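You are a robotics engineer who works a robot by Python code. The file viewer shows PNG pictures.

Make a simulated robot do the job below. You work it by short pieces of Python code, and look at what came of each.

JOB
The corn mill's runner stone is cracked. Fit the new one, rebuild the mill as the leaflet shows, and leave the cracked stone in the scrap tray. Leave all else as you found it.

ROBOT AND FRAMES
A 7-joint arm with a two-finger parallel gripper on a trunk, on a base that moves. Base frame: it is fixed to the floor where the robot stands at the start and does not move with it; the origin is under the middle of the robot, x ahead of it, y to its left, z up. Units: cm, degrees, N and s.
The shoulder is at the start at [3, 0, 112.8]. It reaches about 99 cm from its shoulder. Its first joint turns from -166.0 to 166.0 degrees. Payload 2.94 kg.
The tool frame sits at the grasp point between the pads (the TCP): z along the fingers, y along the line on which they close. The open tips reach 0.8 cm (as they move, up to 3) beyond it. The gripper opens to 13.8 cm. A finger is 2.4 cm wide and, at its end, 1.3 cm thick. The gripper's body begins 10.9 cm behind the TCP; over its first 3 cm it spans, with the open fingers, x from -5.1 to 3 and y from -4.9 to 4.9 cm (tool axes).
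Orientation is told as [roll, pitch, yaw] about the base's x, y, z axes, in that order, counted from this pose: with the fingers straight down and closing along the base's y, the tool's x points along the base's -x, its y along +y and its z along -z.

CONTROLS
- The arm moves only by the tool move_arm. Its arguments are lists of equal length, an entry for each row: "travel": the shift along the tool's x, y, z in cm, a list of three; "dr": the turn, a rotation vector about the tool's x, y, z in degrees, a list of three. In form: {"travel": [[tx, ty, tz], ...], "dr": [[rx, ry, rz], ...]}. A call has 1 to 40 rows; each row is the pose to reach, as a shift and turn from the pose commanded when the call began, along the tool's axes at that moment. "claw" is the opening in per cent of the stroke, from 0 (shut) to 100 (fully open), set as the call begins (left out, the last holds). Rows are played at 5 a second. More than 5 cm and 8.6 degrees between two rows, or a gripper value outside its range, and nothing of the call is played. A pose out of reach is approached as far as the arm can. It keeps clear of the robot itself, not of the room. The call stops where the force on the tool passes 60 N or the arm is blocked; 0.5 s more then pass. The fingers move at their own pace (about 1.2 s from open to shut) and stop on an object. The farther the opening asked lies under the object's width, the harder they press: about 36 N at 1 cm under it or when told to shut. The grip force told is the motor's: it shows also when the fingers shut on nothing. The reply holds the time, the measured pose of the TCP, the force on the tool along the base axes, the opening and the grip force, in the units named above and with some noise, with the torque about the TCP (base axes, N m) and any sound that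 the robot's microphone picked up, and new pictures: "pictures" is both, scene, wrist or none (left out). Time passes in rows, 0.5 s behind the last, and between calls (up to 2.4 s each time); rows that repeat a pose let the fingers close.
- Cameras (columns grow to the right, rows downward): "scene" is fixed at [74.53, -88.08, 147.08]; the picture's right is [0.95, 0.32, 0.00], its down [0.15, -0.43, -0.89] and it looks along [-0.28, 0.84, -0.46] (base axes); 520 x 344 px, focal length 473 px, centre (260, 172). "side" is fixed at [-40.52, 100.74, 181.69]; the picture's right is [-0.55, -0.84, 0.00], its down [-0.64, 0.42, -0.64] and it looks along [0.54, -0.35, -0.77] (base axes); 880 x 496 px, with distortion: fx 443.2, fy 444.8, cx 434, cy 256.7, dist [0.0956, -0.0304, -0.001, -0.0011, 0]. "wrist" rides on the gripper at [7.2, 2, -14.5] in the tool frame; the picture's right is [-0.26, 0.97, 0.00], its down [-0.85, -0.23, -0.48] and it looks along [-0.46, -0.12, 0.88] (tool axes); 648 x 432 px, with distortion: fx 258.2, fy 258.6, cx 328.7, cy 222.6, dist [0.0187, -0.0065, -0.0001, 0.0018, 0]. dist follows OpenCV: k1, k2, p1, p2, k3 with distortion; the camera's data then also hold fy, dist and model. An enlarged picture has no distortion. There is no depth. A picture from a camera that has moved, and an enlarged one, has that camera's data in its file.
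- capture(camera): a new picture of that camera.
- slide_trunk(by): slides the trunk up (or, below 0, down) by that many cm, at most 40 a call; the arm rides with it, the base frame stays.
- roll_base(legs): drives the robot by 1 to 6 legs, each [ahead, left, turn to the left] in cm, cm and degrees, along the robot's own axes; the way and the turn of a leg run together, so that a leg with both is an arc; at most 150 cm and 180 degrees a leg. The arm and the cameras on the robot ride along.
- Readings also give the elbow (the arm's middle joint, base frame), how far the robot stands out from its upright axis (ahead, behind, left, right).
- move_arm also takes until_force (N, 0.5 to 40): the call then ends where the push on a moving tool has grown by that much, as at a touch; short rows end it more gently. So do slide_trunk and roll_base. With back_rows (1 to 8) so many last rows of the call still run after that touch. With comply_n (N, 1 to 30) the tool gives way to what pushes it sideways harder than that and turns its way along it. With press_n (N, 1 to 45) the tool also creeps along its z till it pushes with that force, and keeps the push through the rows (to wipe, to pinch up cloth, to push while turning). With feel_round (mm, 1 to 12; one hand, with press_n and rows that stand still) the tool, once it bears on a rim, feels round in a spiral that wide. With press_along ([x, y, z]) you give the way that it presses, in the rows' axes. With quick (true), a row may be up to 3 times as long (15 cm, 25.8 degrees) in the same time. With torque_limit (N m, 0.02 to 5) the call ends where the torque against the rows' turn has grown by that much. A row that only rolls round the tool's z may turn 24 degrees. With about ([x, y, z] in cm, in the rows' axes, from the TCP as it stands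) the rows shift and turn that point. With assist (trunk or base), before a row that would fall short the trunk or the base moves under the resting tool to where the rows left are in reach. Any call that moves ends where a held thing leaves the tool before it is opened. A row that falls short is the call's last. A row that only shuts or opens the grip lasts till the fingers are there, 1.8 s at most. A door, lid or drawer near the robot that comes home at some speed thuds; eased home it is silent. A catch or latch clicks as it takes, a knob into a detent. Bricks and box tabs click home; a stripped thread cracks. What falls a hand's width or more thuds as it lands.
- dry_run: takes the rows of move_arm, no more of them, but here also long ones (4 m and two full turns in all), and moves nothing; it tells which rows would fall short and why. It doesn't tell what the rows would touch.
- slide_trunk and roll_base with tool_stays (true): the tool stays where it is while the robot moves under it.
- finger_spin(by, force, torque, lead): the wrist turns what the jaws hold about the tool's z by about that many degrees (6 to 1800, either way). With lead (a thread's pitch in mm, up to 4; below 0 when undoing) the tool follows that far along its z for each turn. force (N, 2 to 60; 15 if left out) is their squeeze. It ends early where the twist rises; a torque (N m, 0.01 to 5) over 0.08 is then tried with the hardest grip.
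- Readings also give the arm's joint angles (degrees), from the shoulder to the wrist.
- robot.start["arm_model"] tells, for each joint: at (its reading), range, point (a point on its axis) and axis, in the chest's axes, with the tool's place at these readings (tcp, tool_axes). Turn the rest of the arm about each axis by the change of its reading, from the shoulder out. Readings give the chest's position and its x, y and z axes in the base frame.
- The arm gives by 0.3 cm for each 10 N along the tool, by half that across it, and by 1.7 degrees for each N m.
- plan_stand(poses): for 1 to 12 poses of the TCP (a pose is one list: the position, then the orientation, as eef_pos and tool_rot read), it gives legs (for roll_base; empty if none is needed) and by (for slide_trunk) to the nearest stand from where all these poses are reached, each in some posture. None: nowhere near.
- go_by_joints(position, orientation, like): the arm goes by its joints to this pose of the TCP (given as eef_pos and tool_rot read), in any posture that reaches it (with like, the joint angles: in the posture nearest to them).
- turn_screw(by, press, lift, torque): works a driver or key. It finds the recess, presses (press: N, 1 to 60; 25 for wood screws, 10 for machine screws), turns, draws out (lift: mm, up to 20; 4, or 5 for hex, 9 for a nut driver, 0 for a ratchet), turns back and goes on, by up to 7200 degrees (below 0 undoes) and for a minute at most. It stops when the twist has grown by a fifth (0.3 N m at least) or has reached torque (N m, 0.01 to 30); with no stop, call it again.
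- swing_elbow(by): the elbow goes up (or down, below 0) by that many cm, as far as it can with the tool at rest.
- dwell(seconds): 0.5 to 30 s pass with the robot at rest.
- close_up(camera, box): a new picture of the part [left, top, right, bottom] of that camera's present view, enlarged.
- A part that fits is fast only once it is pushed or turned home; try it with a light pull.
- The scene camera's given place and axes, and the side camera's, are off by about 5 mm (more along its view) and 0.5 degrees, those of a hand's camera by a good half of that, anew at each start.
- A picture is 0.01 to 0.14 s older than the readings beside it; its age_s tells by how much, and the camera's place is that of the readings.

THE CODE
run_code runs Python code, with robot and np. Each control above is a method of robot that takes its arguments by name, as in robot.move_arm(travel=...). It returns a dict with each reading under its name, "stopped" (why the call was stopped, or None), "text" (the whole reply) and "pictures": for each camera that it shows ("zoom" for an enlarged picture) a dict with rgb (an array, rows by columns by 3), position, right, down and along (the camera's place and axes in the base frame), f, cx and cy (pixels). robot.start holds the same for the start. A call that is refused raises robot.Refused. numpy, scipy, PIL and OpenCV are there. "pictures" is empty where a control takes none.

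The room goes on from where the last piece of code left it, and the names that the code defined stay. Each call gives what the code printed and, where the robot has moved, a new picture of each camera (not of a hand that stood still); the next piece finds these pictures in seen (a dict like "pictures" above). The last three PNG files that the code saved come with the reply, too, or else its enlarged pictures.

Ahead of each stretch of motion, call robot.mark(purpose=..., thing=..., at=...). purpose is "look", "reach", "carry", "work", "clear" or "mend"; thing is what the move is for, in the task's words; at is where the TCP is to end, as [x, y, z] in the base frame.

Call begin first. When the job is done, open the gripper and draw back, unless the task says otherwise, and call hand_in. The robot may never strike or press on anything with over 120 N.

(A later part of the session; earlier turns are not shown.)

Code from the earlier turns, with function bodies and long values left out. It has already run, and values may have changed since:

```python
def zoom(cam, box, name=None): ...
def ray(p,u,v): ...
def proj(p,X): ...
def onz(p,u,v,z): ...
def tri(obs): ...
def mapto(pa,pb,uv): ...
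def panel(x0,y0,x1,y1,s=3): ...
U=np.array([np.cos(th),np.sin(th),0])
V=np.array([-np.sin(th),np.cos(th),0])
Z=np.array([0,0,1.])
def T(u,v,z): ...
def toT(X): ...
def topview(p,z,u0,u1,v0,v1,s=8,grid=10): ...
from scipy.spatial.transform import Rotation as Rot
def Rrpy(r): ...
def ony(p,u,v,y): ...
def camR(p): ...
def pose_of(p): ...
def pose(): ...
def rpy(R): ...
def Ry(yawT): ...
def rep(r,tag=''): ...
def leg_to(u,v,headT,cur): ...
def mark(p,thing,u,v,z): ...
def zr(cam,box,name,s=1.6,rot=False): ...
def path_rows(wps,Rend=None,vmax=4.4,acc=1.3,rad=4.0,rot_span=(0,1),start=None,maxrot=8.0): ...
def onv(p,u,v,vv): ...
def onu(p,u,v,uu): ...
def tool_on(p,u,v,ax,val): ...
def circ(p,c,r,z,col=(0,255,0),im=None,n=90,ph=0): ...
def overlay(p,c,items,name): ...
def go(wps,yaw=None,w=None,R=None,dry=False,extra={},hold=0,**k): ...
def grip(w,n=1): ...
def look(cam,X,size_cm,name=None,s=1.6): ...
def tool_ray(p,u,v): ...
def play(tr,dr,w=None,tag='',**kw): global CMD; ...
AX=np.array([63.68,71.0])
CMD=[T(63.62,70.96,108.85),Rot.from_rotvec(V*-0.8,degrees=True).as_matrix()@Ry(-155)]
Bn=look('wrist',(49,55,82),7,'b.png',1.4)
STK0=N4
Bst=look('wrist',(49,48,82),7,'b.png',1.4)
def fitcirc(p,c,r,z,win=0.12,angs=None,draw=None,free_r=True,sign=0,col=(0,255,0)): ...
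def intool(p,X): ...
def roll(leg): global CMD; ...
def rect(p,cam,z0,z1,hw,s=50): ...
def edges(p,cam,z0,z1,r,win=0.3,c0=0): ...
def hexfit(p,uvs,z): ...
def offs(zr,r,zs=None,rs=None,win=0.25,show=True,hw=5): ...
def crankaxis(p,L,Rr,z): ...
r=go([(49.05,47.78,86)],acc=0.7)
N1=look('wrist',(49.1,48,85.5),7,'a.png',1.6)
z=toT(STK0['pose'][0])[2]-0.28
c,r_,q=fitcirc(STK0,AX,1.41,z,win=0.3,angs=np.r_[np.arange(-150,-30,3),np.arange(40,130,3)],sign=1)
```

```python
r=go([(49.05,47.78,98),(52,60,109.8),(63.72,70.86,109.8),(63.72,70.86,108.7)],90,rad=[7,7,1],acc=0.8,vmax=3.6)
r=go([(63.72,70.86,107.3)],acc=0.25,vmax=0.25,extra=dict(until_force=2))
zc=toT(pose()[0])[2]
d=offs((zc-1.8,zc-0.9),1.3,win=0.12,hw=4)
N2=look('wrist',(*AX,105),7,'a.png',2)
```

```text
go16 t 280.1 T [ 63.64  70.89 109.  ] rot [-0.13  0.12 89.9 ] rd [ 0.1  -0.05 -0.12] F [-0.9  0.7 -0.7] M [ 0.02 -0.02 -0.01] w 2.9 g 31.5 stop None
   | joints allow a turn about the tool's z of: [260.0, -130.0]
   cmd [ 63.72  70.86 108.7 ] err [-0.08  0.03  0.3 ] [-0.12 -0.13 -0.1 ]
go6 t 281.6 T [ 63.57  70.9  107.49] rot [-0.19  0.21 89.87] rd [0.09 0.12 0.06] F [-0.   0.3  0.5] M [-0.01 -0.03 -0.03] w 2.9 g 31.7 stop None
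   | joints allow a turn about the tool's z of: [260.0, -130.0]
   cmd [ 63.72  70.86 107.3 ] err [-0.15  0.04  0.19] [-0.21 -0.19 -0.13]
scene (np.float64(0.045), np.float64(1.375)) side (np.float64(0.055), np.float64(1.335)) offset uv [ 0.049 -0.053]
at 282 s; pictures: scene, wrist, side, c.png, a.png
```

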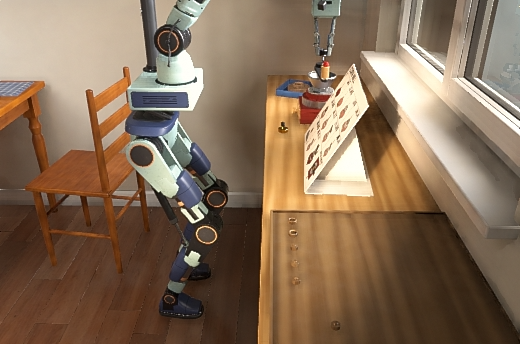

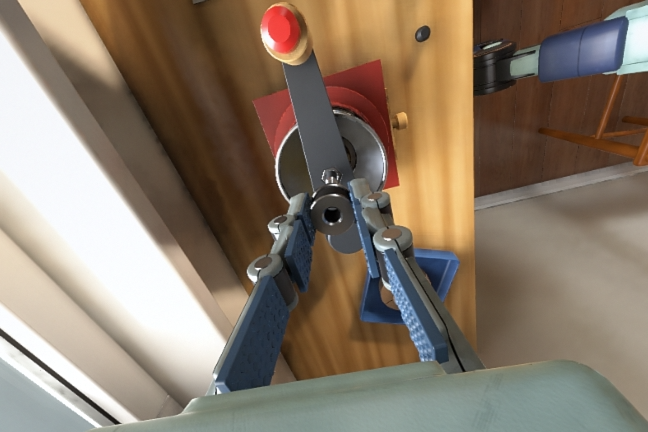

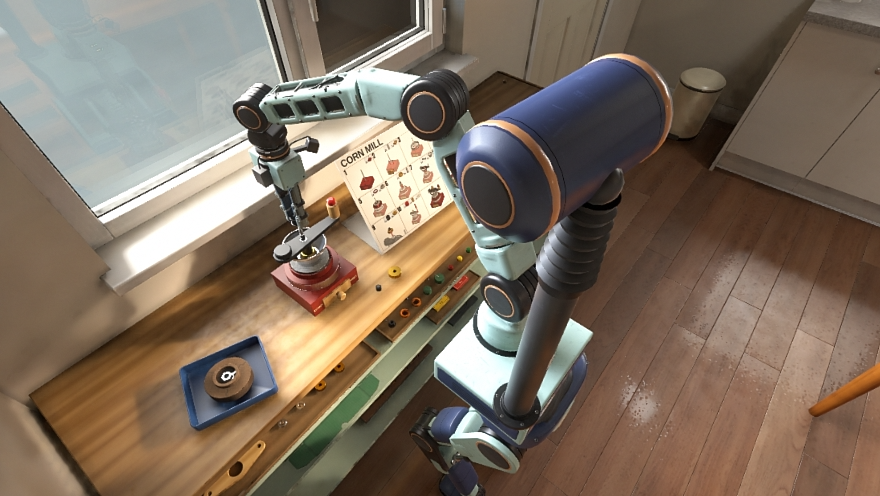

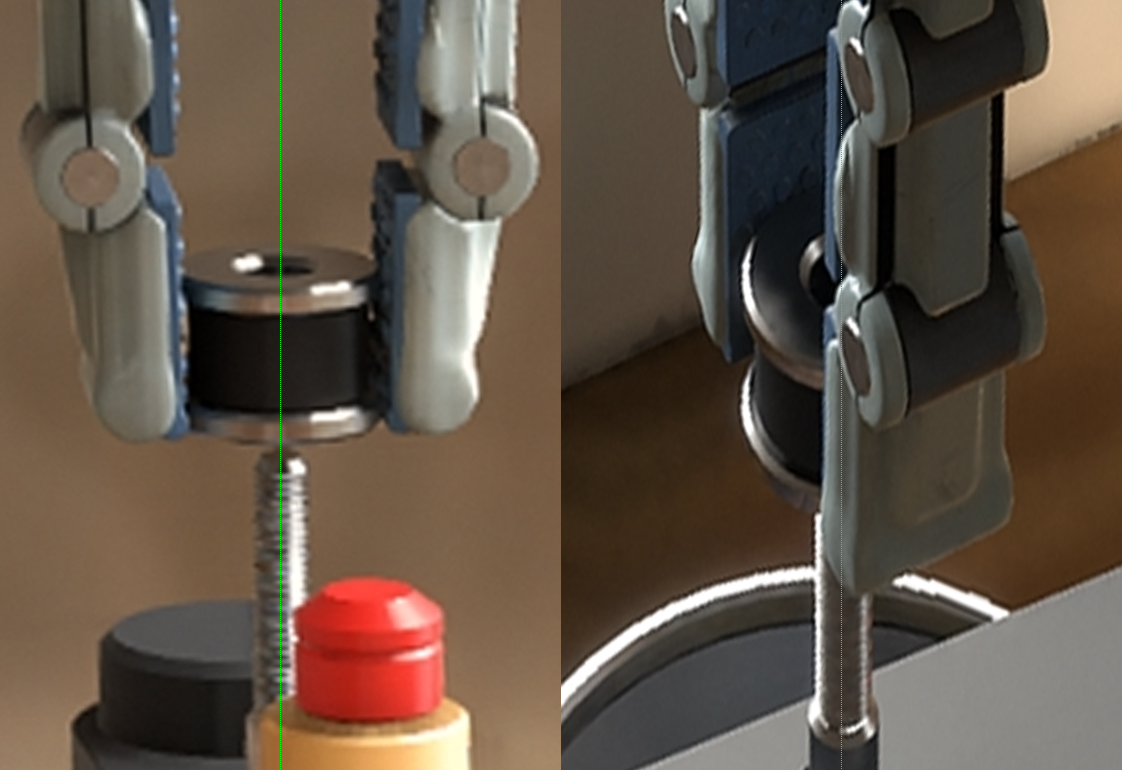

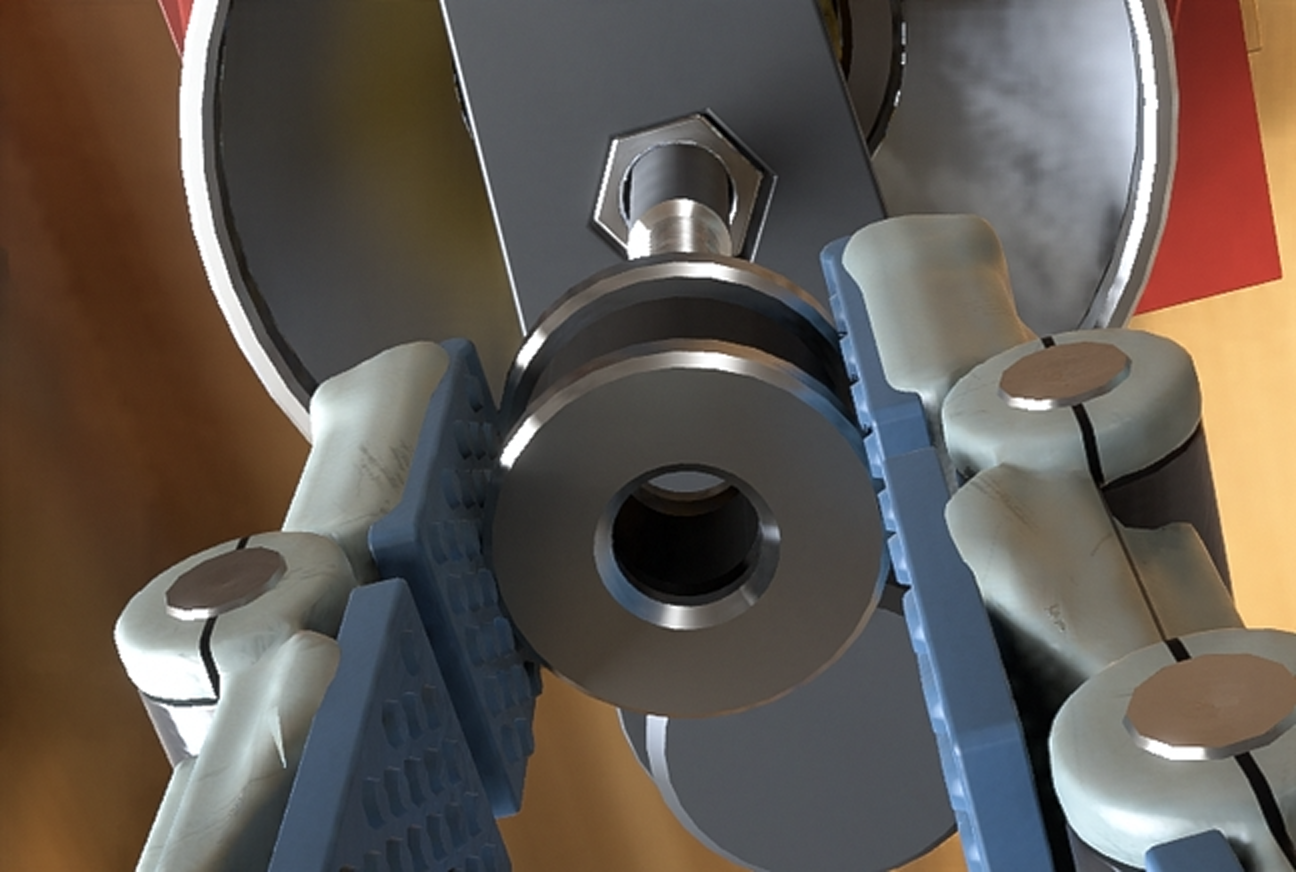

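```python
r=go([(63.72,70.88,103.7)],acc=0.25,vmax=0.25,extra=dict(until_force=2.5))
zc=toT(pose()[0])[2]
d=offs((zc-1.8,zc-0.9),1.3,win=0.12,hw=4)
N2=look('wrist',(*AX,103),6,'a.png',2)
```

```text
go15 t 285.1 T [ 63.71  70.91 103.7 ] rot [-0.2   0.16 89.8 ] rd [0.14 0.02 0.16] F [ 0.1  0.1 -1.2] M [-0.02 -0.02 -0.03] w 2.9 g 31.8 stop None
   | joints allow a turn about the tool's z of: [290.0, -130.0]
   cmd [ 63.72  70.88 103.7 ] err [-0.01  0.03 -0.  ] [-0.16 -0.2  -0.2 ]
scene (np.float64(0.04), np.float64(1.38)) side (np.float64(0.035), np.float64(1.335)) offset uv [ 0.047 -0.03 ]
at 285 s; pictures: scene, wrist, side, c.png, a.png
```

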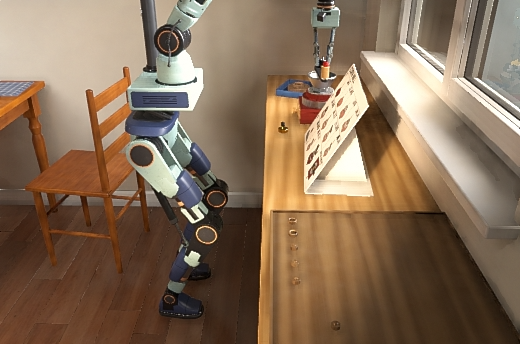

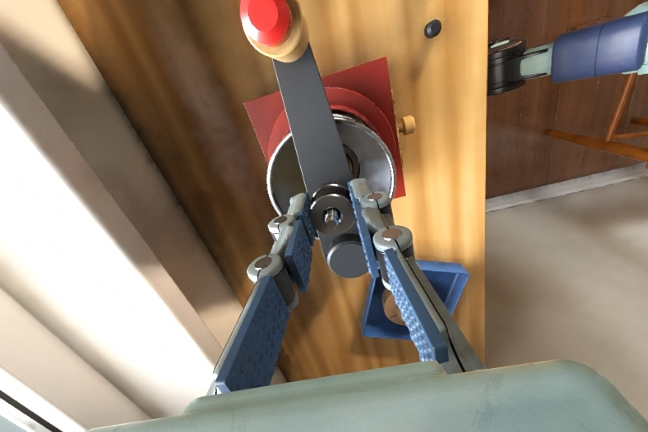

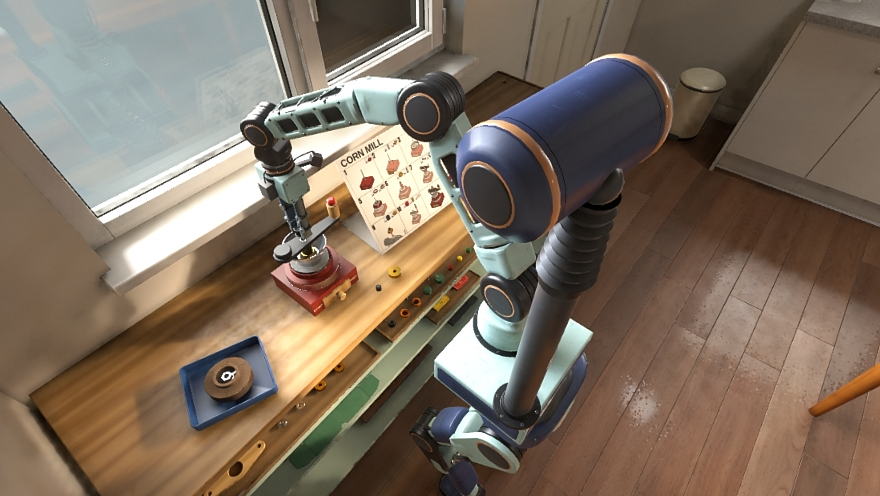

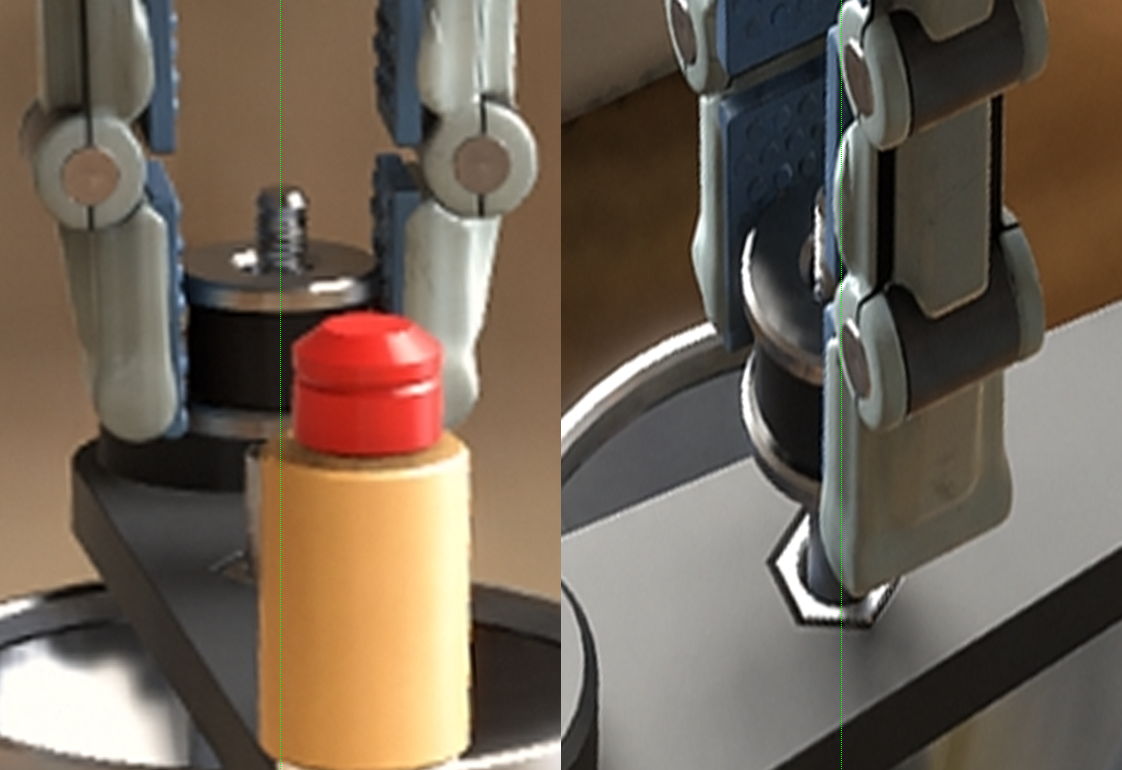

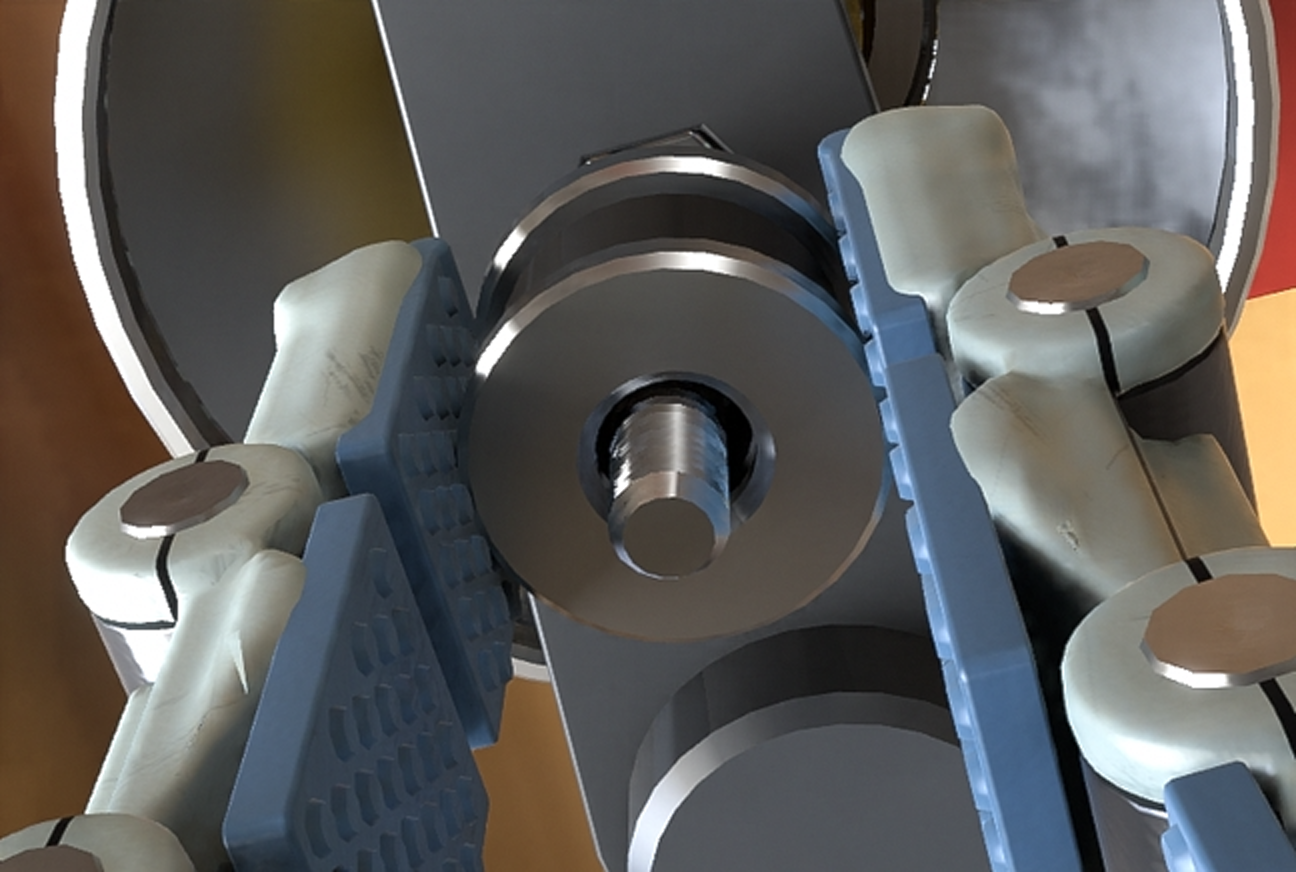

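```python
r=go([(63.75,70.87,103.45),(63.75,70.87,100.9)],acc=0.18,vmax=0.18,rad=0.1,extra=dict(until_force=3))
N2=look('wrist',(*AX,100.5),7,'a.png',2)
c1=look('scene',(64.5,71.2,101),9,'c.png',2.5)
```

```text
go16 t 288.6 T [ 63.76  70.9  101.62] rot [-0.16  0.17 89.84] rd [ 0.14 -0.05  0.01] F [-0.   0.3  0.3] M [ 0.04 -0.   -0.01] w 2.85 g 31.6 stop stopped in row 15: the force on the tool changed by as much as was asked; the commanded pose now lies on the row's line, as far along as the tool got
   | joints allow a turn about the tool's z of: [290.0, -130.0]
   | stopped in row 15: the force on the tool changed by as much as was asked; the commanded pose now lies on the row's line, as far along as the tool got
   cmd [ 63.75  70.87 101.62] err [0.01 0.03 0.  ] [-0.17 -0.16 -0.16]
at 289 s; pictures: scene, wrist, side, a.png, c.png
```

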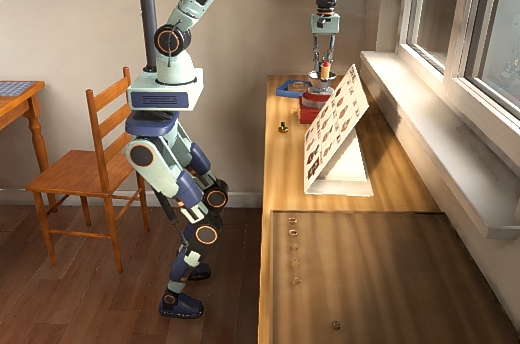

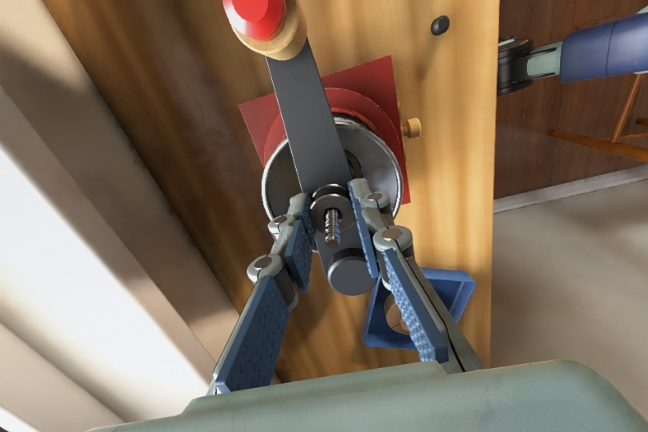

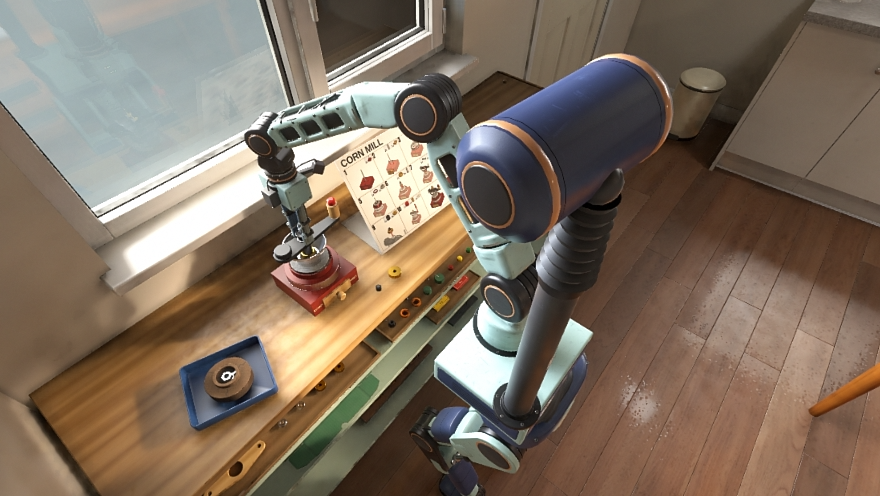

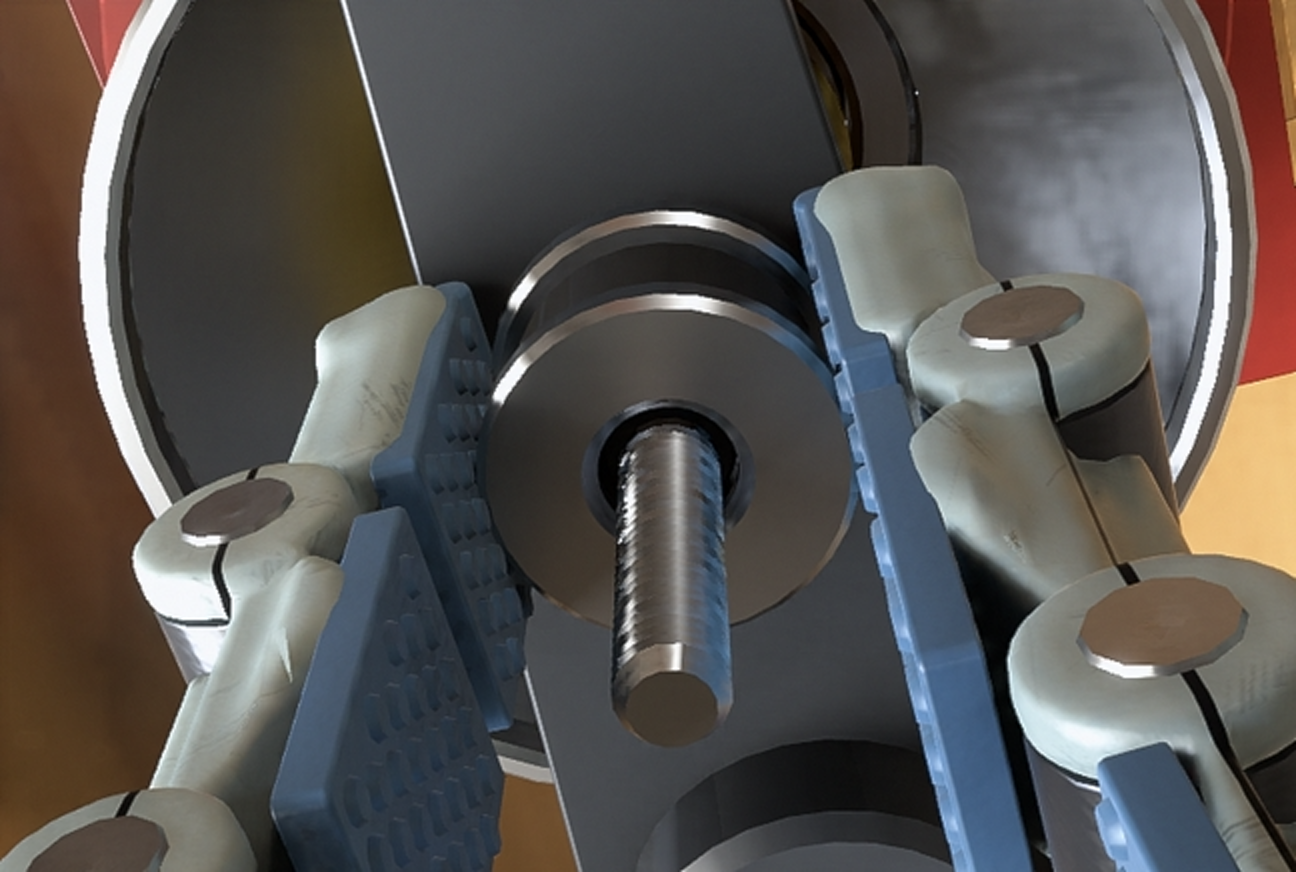

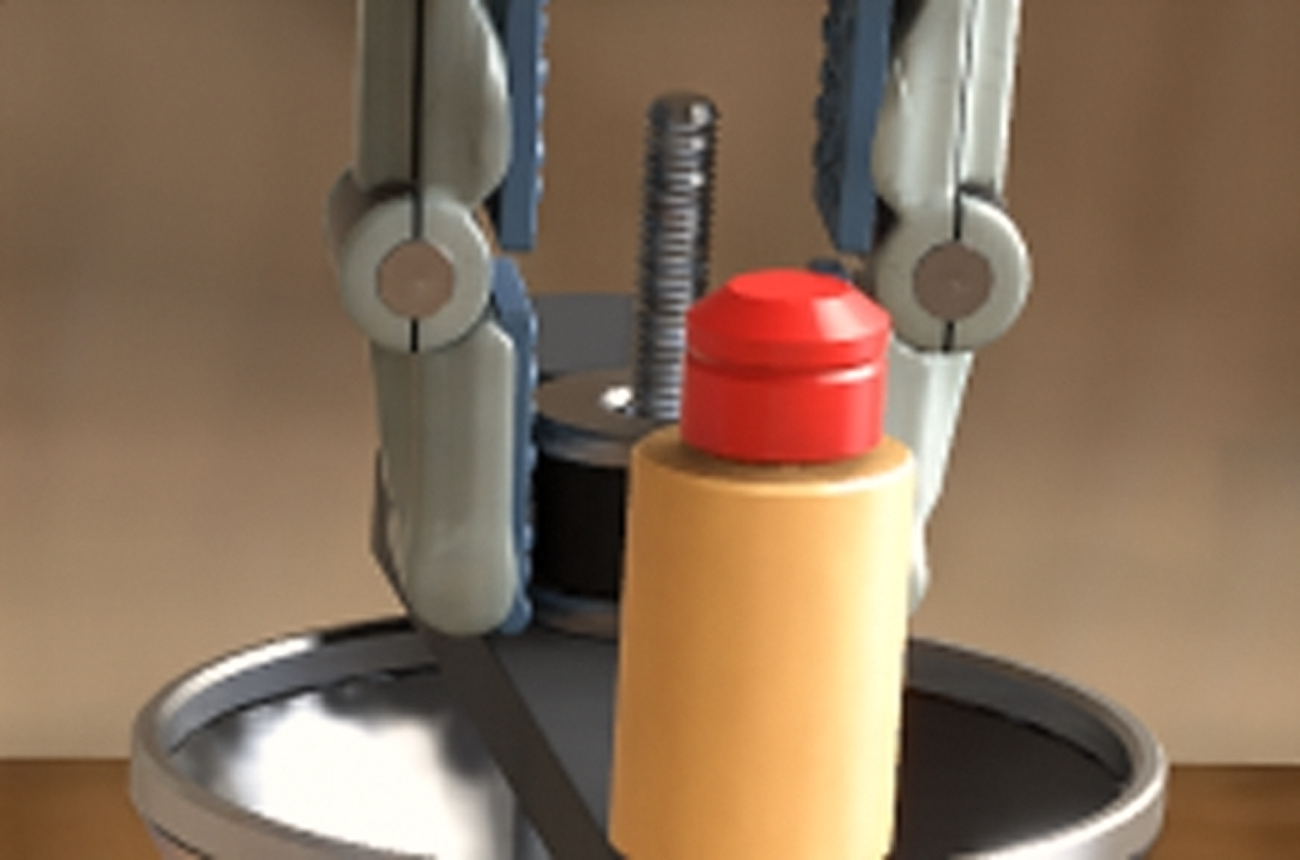

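```python
CMD[1]=Rot.from_rotvec(U*-0.15+V*-0.15+Z*-0.15,degrees=True).as_matrix()@CMD[1]
mark('clear','the two washers and the rubber buffer',63.75,70.87,109)
grip(3.8)
mark('reach','the brass nut',49.2,55,83.4)
r=go([(63.75,70.87,109.8),(51,62,109.8),(49.2,54.95,96),(49.2,54.95,86.0)],90,w=5.0,rad=[2.5,7,7])
N1=look('wrist',(49.2,55,82.5),7,'a.png',2)
c1=look('scene',(64.5,71.2,102),9,'c.png',2.5)
```

```text
grip t 289.1 T [ 63.76  70.89 101.61] rot [-0.15  0.17 89.83] rd [ 0.14 -0.05  0.02] F [ 0.1  0.8 -0.5] M [0.   0.01 0.  ] w 3.75 g 0.0 stop None
   | mean force: [0.22, 0.19, -0.24]
   | joints allow a turn about the tool's z of: [290.0, -130.0]
   cmd [ 63.75  70.87 101.62] err [ 0.01  0.02 -0.01] [-0.02 -0.   -0.02]
go14 t 292.4 T [49.26 54.91 85.94] rot [-0.14  0.15 89.89] rd [0.01 0.07 0.11] F [0.4 0.3 0.1] M [-0.03 -0.02  0.  ] w 4.99 g 0.0 stop None
   | joints allow a turn about the tool's z of: [330.0, -130.0]
   cmd [49.2  54.95 86.  ] err [ 0.06 -0.04 -0.06] [-0.16 -0.14 -0.11]
at 292 s; pictures: scene, wrist, side, a.png, c.png
```

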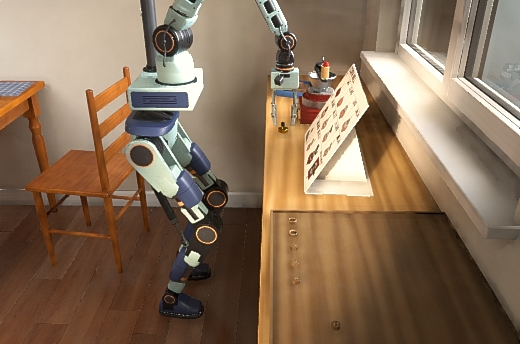

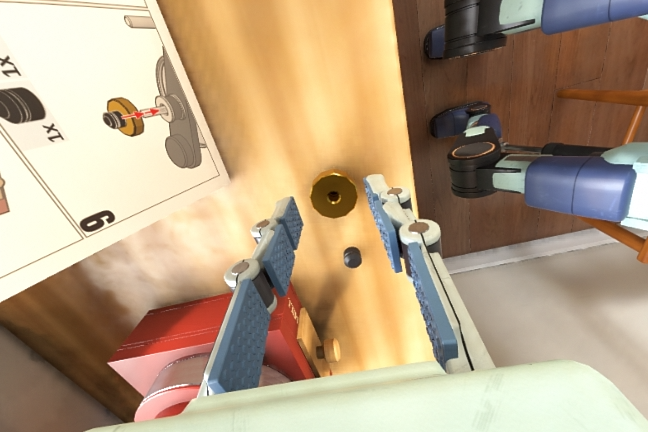

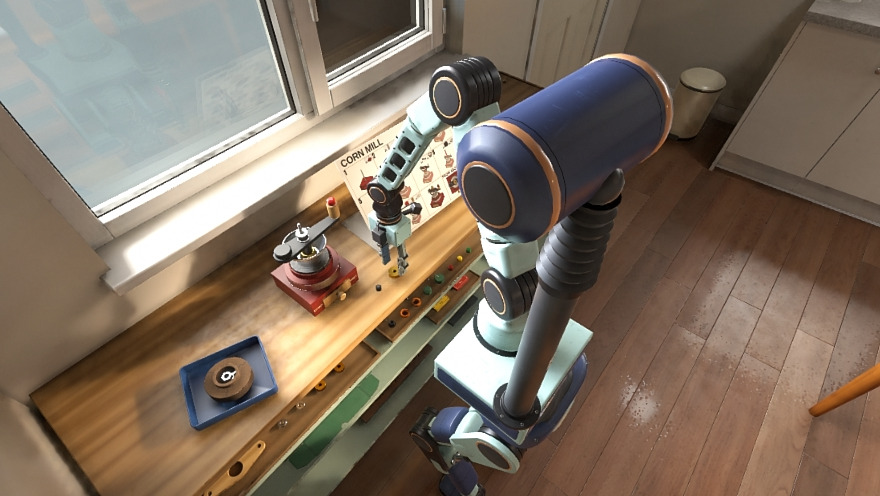

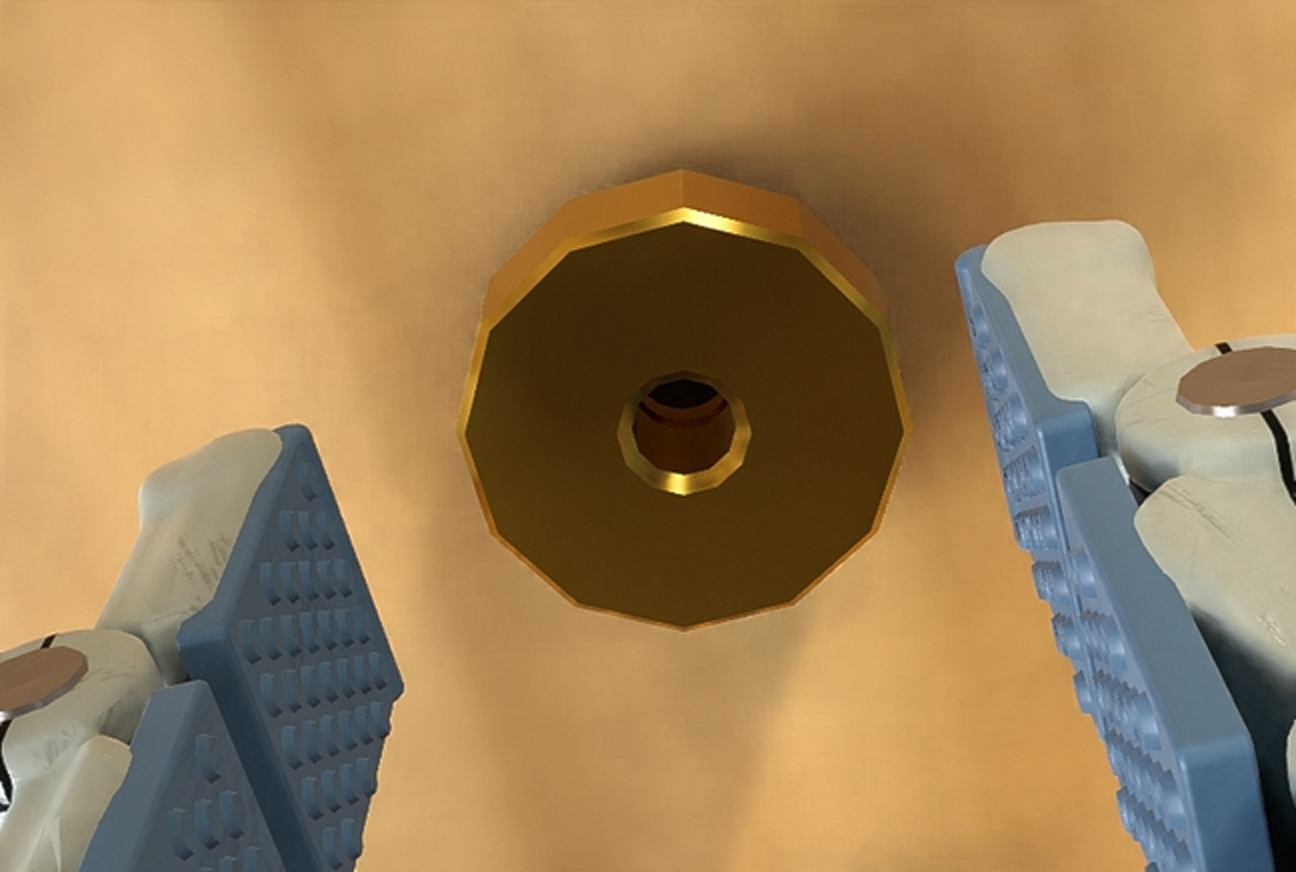

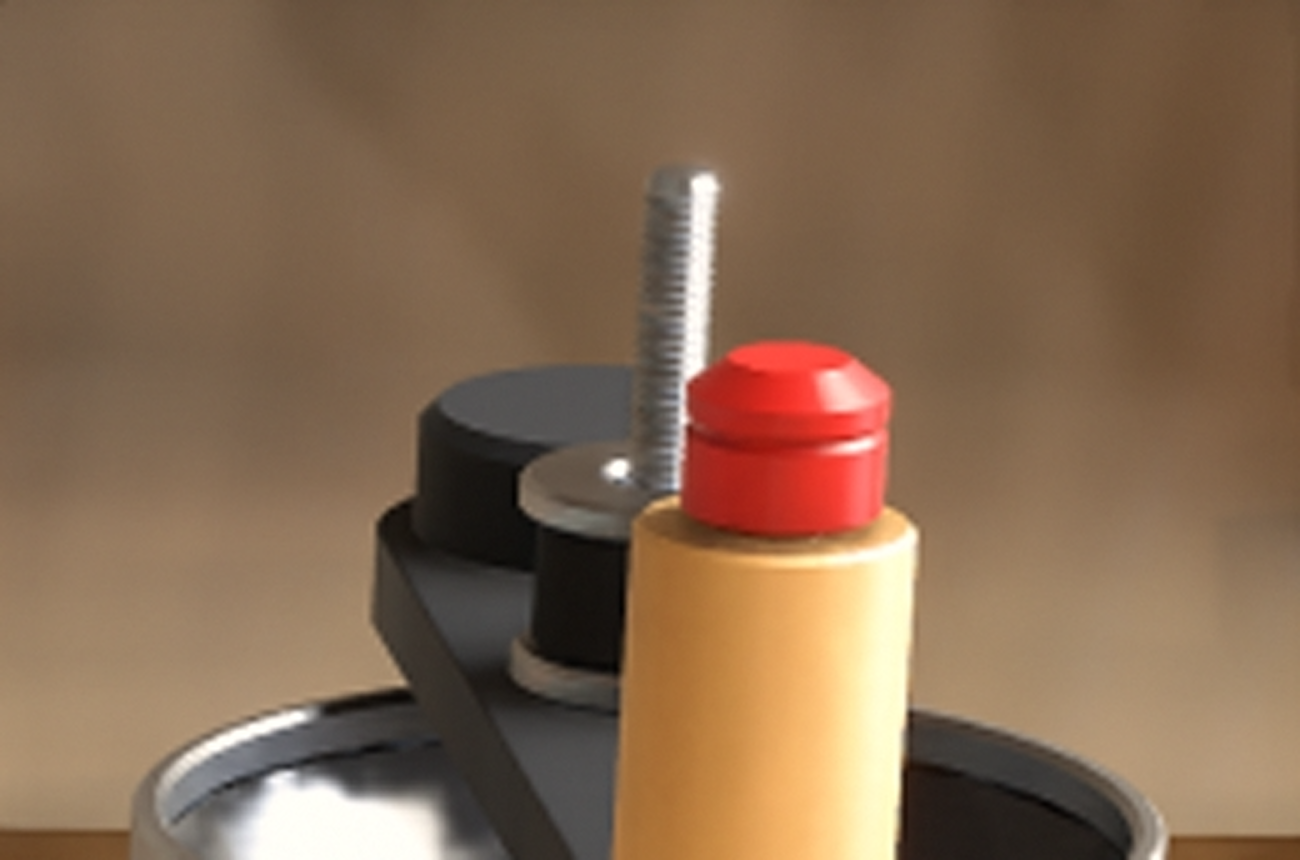

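```python
x=toT(onz(N1,684,432,82.42));print(x,intool(N1,x),np.linalg.norm(onz(N1,466,432,82.42)-onz(N1,903,431,82.42))/2)
x0=toT(onz(Bn,453,324,82.42));print(x0,intool(Bn,x0))
r=go([(x[0]-0.03,x[1]+0.02,83.4)],acc=0.35,vmax=0.5,w=4.7,extra=dict(until_force=3))
N1=look('wrist',(49.2,55,82.5),6,'a.png',2)
```

```text
[49.15943358 55.10552939 82.42      ] [-0.20716921  0.11051162  3.51473868] 1.7795257677112215
[49.26227041 55.05131885 82.42      ] [-0.05293421  0.00343092  0.98488657]
go6 t 294.0 T [49.07 55.29 83.31] rot [-9.000e-02 -1.000e-02  8.985e+01] rd [ 0.04 -0.15  0.11] F [-0.2  0.1  0.2] M [ 0.    0.01 -0.01] w 4.7 g 0.0 stop None
   | joints allow a turn about the tool's z of: [330.0, -130.0]
   cmd [49.13 55.13 83.4 ] err [-0.05  0.16 -0.09] [ 0.01 -0.09 -0.15]
at 294 s; pictures: scene, wrist, side, a.png
```

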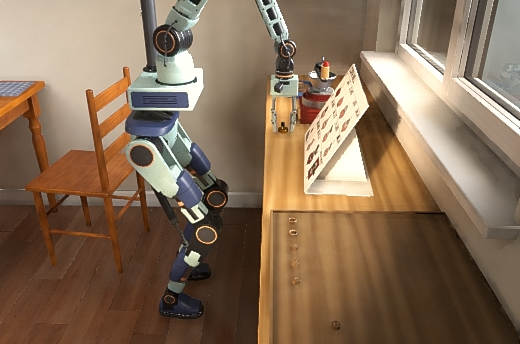

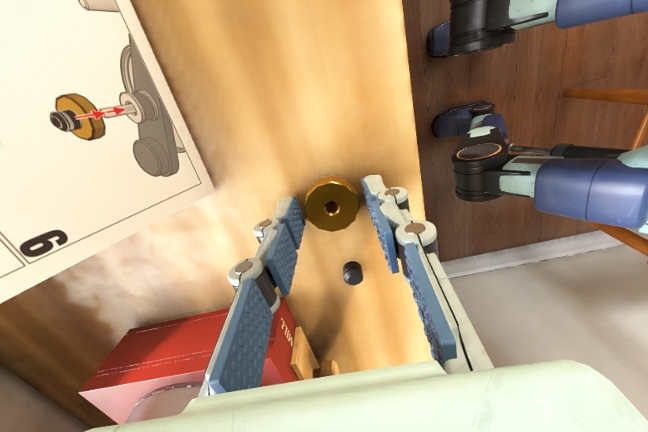

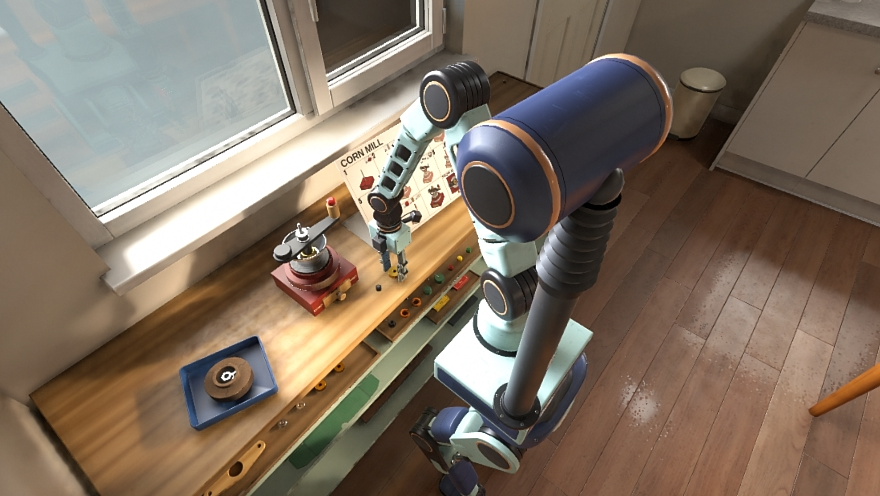

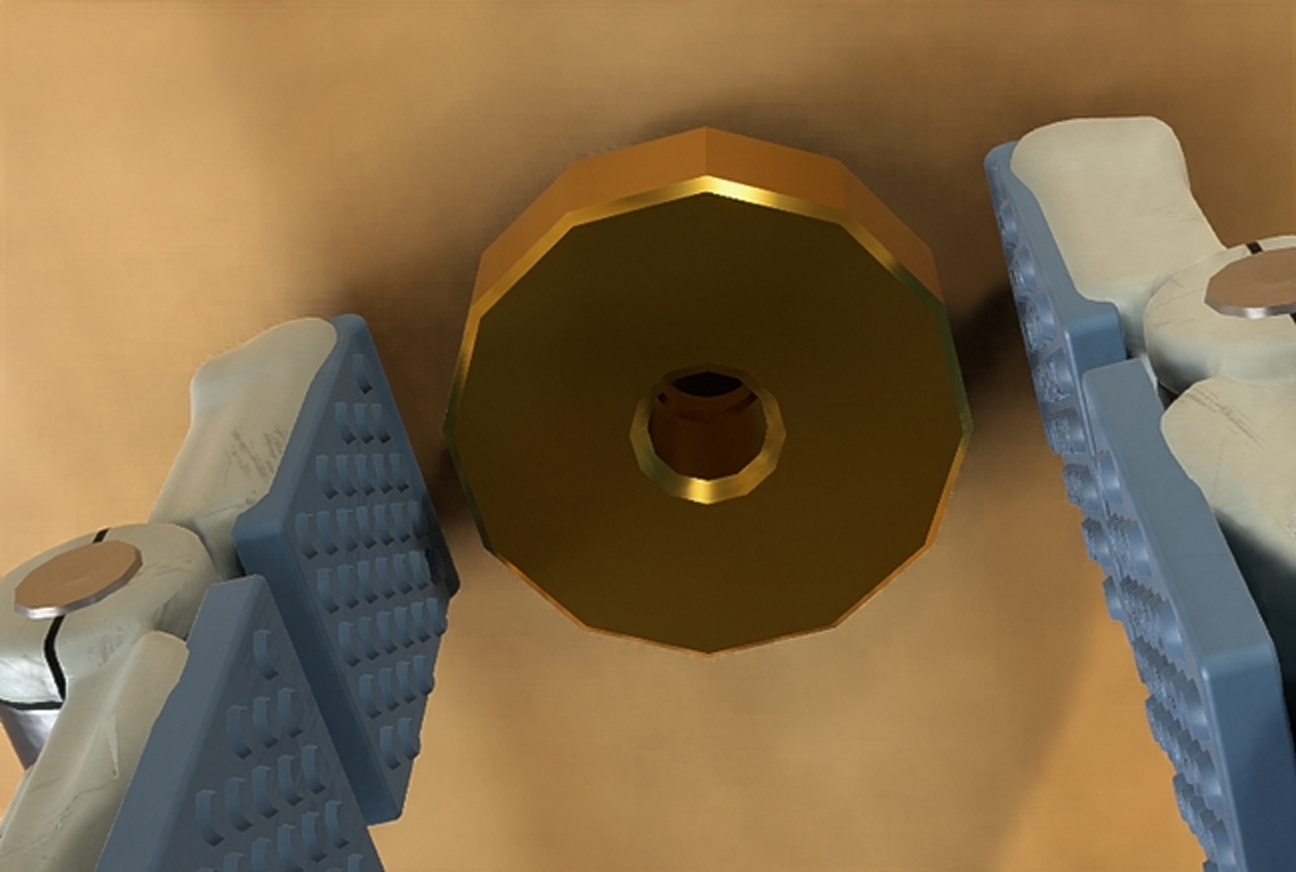

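```python
print(np.linalg.norm(tool_on(Bn,296,323,2,0.985)-tool_on(Bn,610,323,2,0.985))/2)
for z in (0.89,1.0,1.1): print(z,tool_on(N1,708,432.5,2,z),np.linalg.norm(tool_on(N1,455,433,2,z)-tool_on(N1,961,432,2,z))/2)
Bc=look('scene',(49.7,55,82),10,'c.png',2)
```

```text
1.7846080653168463
0.89 [0.14458506 0.0150493  0.89      ] 1.7630967404746465
1.0 [0.09424855 0.00283139 1.        ] 1.7756576628484941
1.1 [ 0.04848809 -0.0082758   1.1       ] 1.787076683188356
at 294 s; pictures: c.png
```

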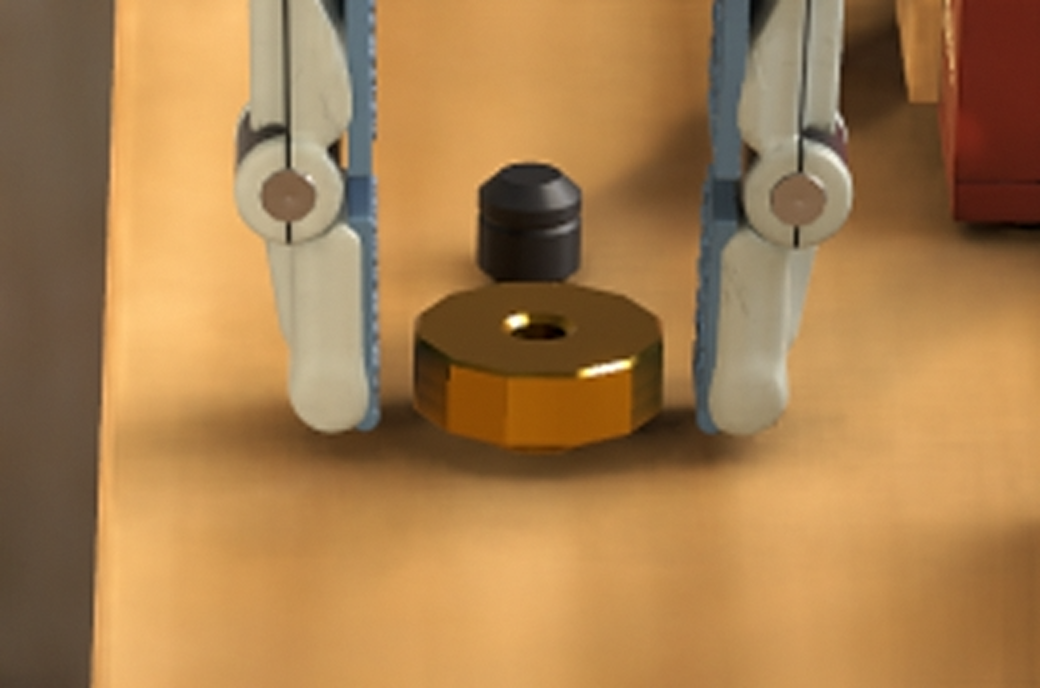

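```python
r=grip(2.8)
mark('carry','the brass nut',63.73,71.08,104.7)
r=go([(49.13,55.13,98),(52,63,110.2),(63.73,71.06,110.2),(63.73,71.06,109.2)],90,rad=[7,7,1],acc=0.9,vmax=3.8)
r=go([(63.73,71.06,107.9)],acc=0.25,vmax=0.25,extra=dict(until_force=2))
zc=toT(pose()[0])[2]
d=offs((zc-2.0,zc-1.3),1.88,win=0.15,hw=4)
N2=look('wrist',(*AX,105.5),7,'a.png',2)
```

```text
grip t 294.7 T [49.07 55.29 83.31] rot [-0.1  -0.   89.85] rd [ 0.03 -0.16  0.11] F [-0.   0.2 -0.8] M [-0.   -0.04  0.  ] w 3.68 g 30.2 stop None
   | mean force: [0.07, -0.02, 0.32]
   | joints allow a turn about the tool's z of: [330.0, -130.0]
   cmd [49.13 55.13 83.4 ] err [-0.06  0.16 -0.09] [ 0.   -0.1  -0.15]
go15 t 298.2 T [ 63.54  71.04 109.25] rot [1.000e-02 5.000e-02 8.992e+01] rd [ 0.13  0.02 -0.08] F [-0.9 -0.3 -0.5] M [ 0.   -0.02 -0.02] w 3.68 g 29.8 stop None
   | joints allow a turn about the tool's z of: [260.0, -130.0]
   cmd [ 63.73  71.06 109.2 ] err [-0.19 -0.02  0.05] [-0.05  0.01 -0.08]
go6 t 299.9 T [ 63.77  71.05 107.74] rot [-3.000e-02  1.000e-01  8.986e+01] rd [-0.03 -0.02 -0.03] F [ 0.3  0.2 -1.2] M [0. 0. 0.] w 3.68 g 30.1 stop None
   | joints allow a turn about the tool's z of: [260.0, -130.0]
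   cmd [ 63.73  71.06 107.9 ] err [ 0.04 -0.01 -0.16] [-0.1  -0.03 -0.14]
scene (np.float64(0.035), np.float64(1.885)) side (np.float64(0.11), np.float64(1.92)) offset uv [ 0.033 -0.107]
at 300 s; pictures: scene, wrist, side, c.png, a.png
```

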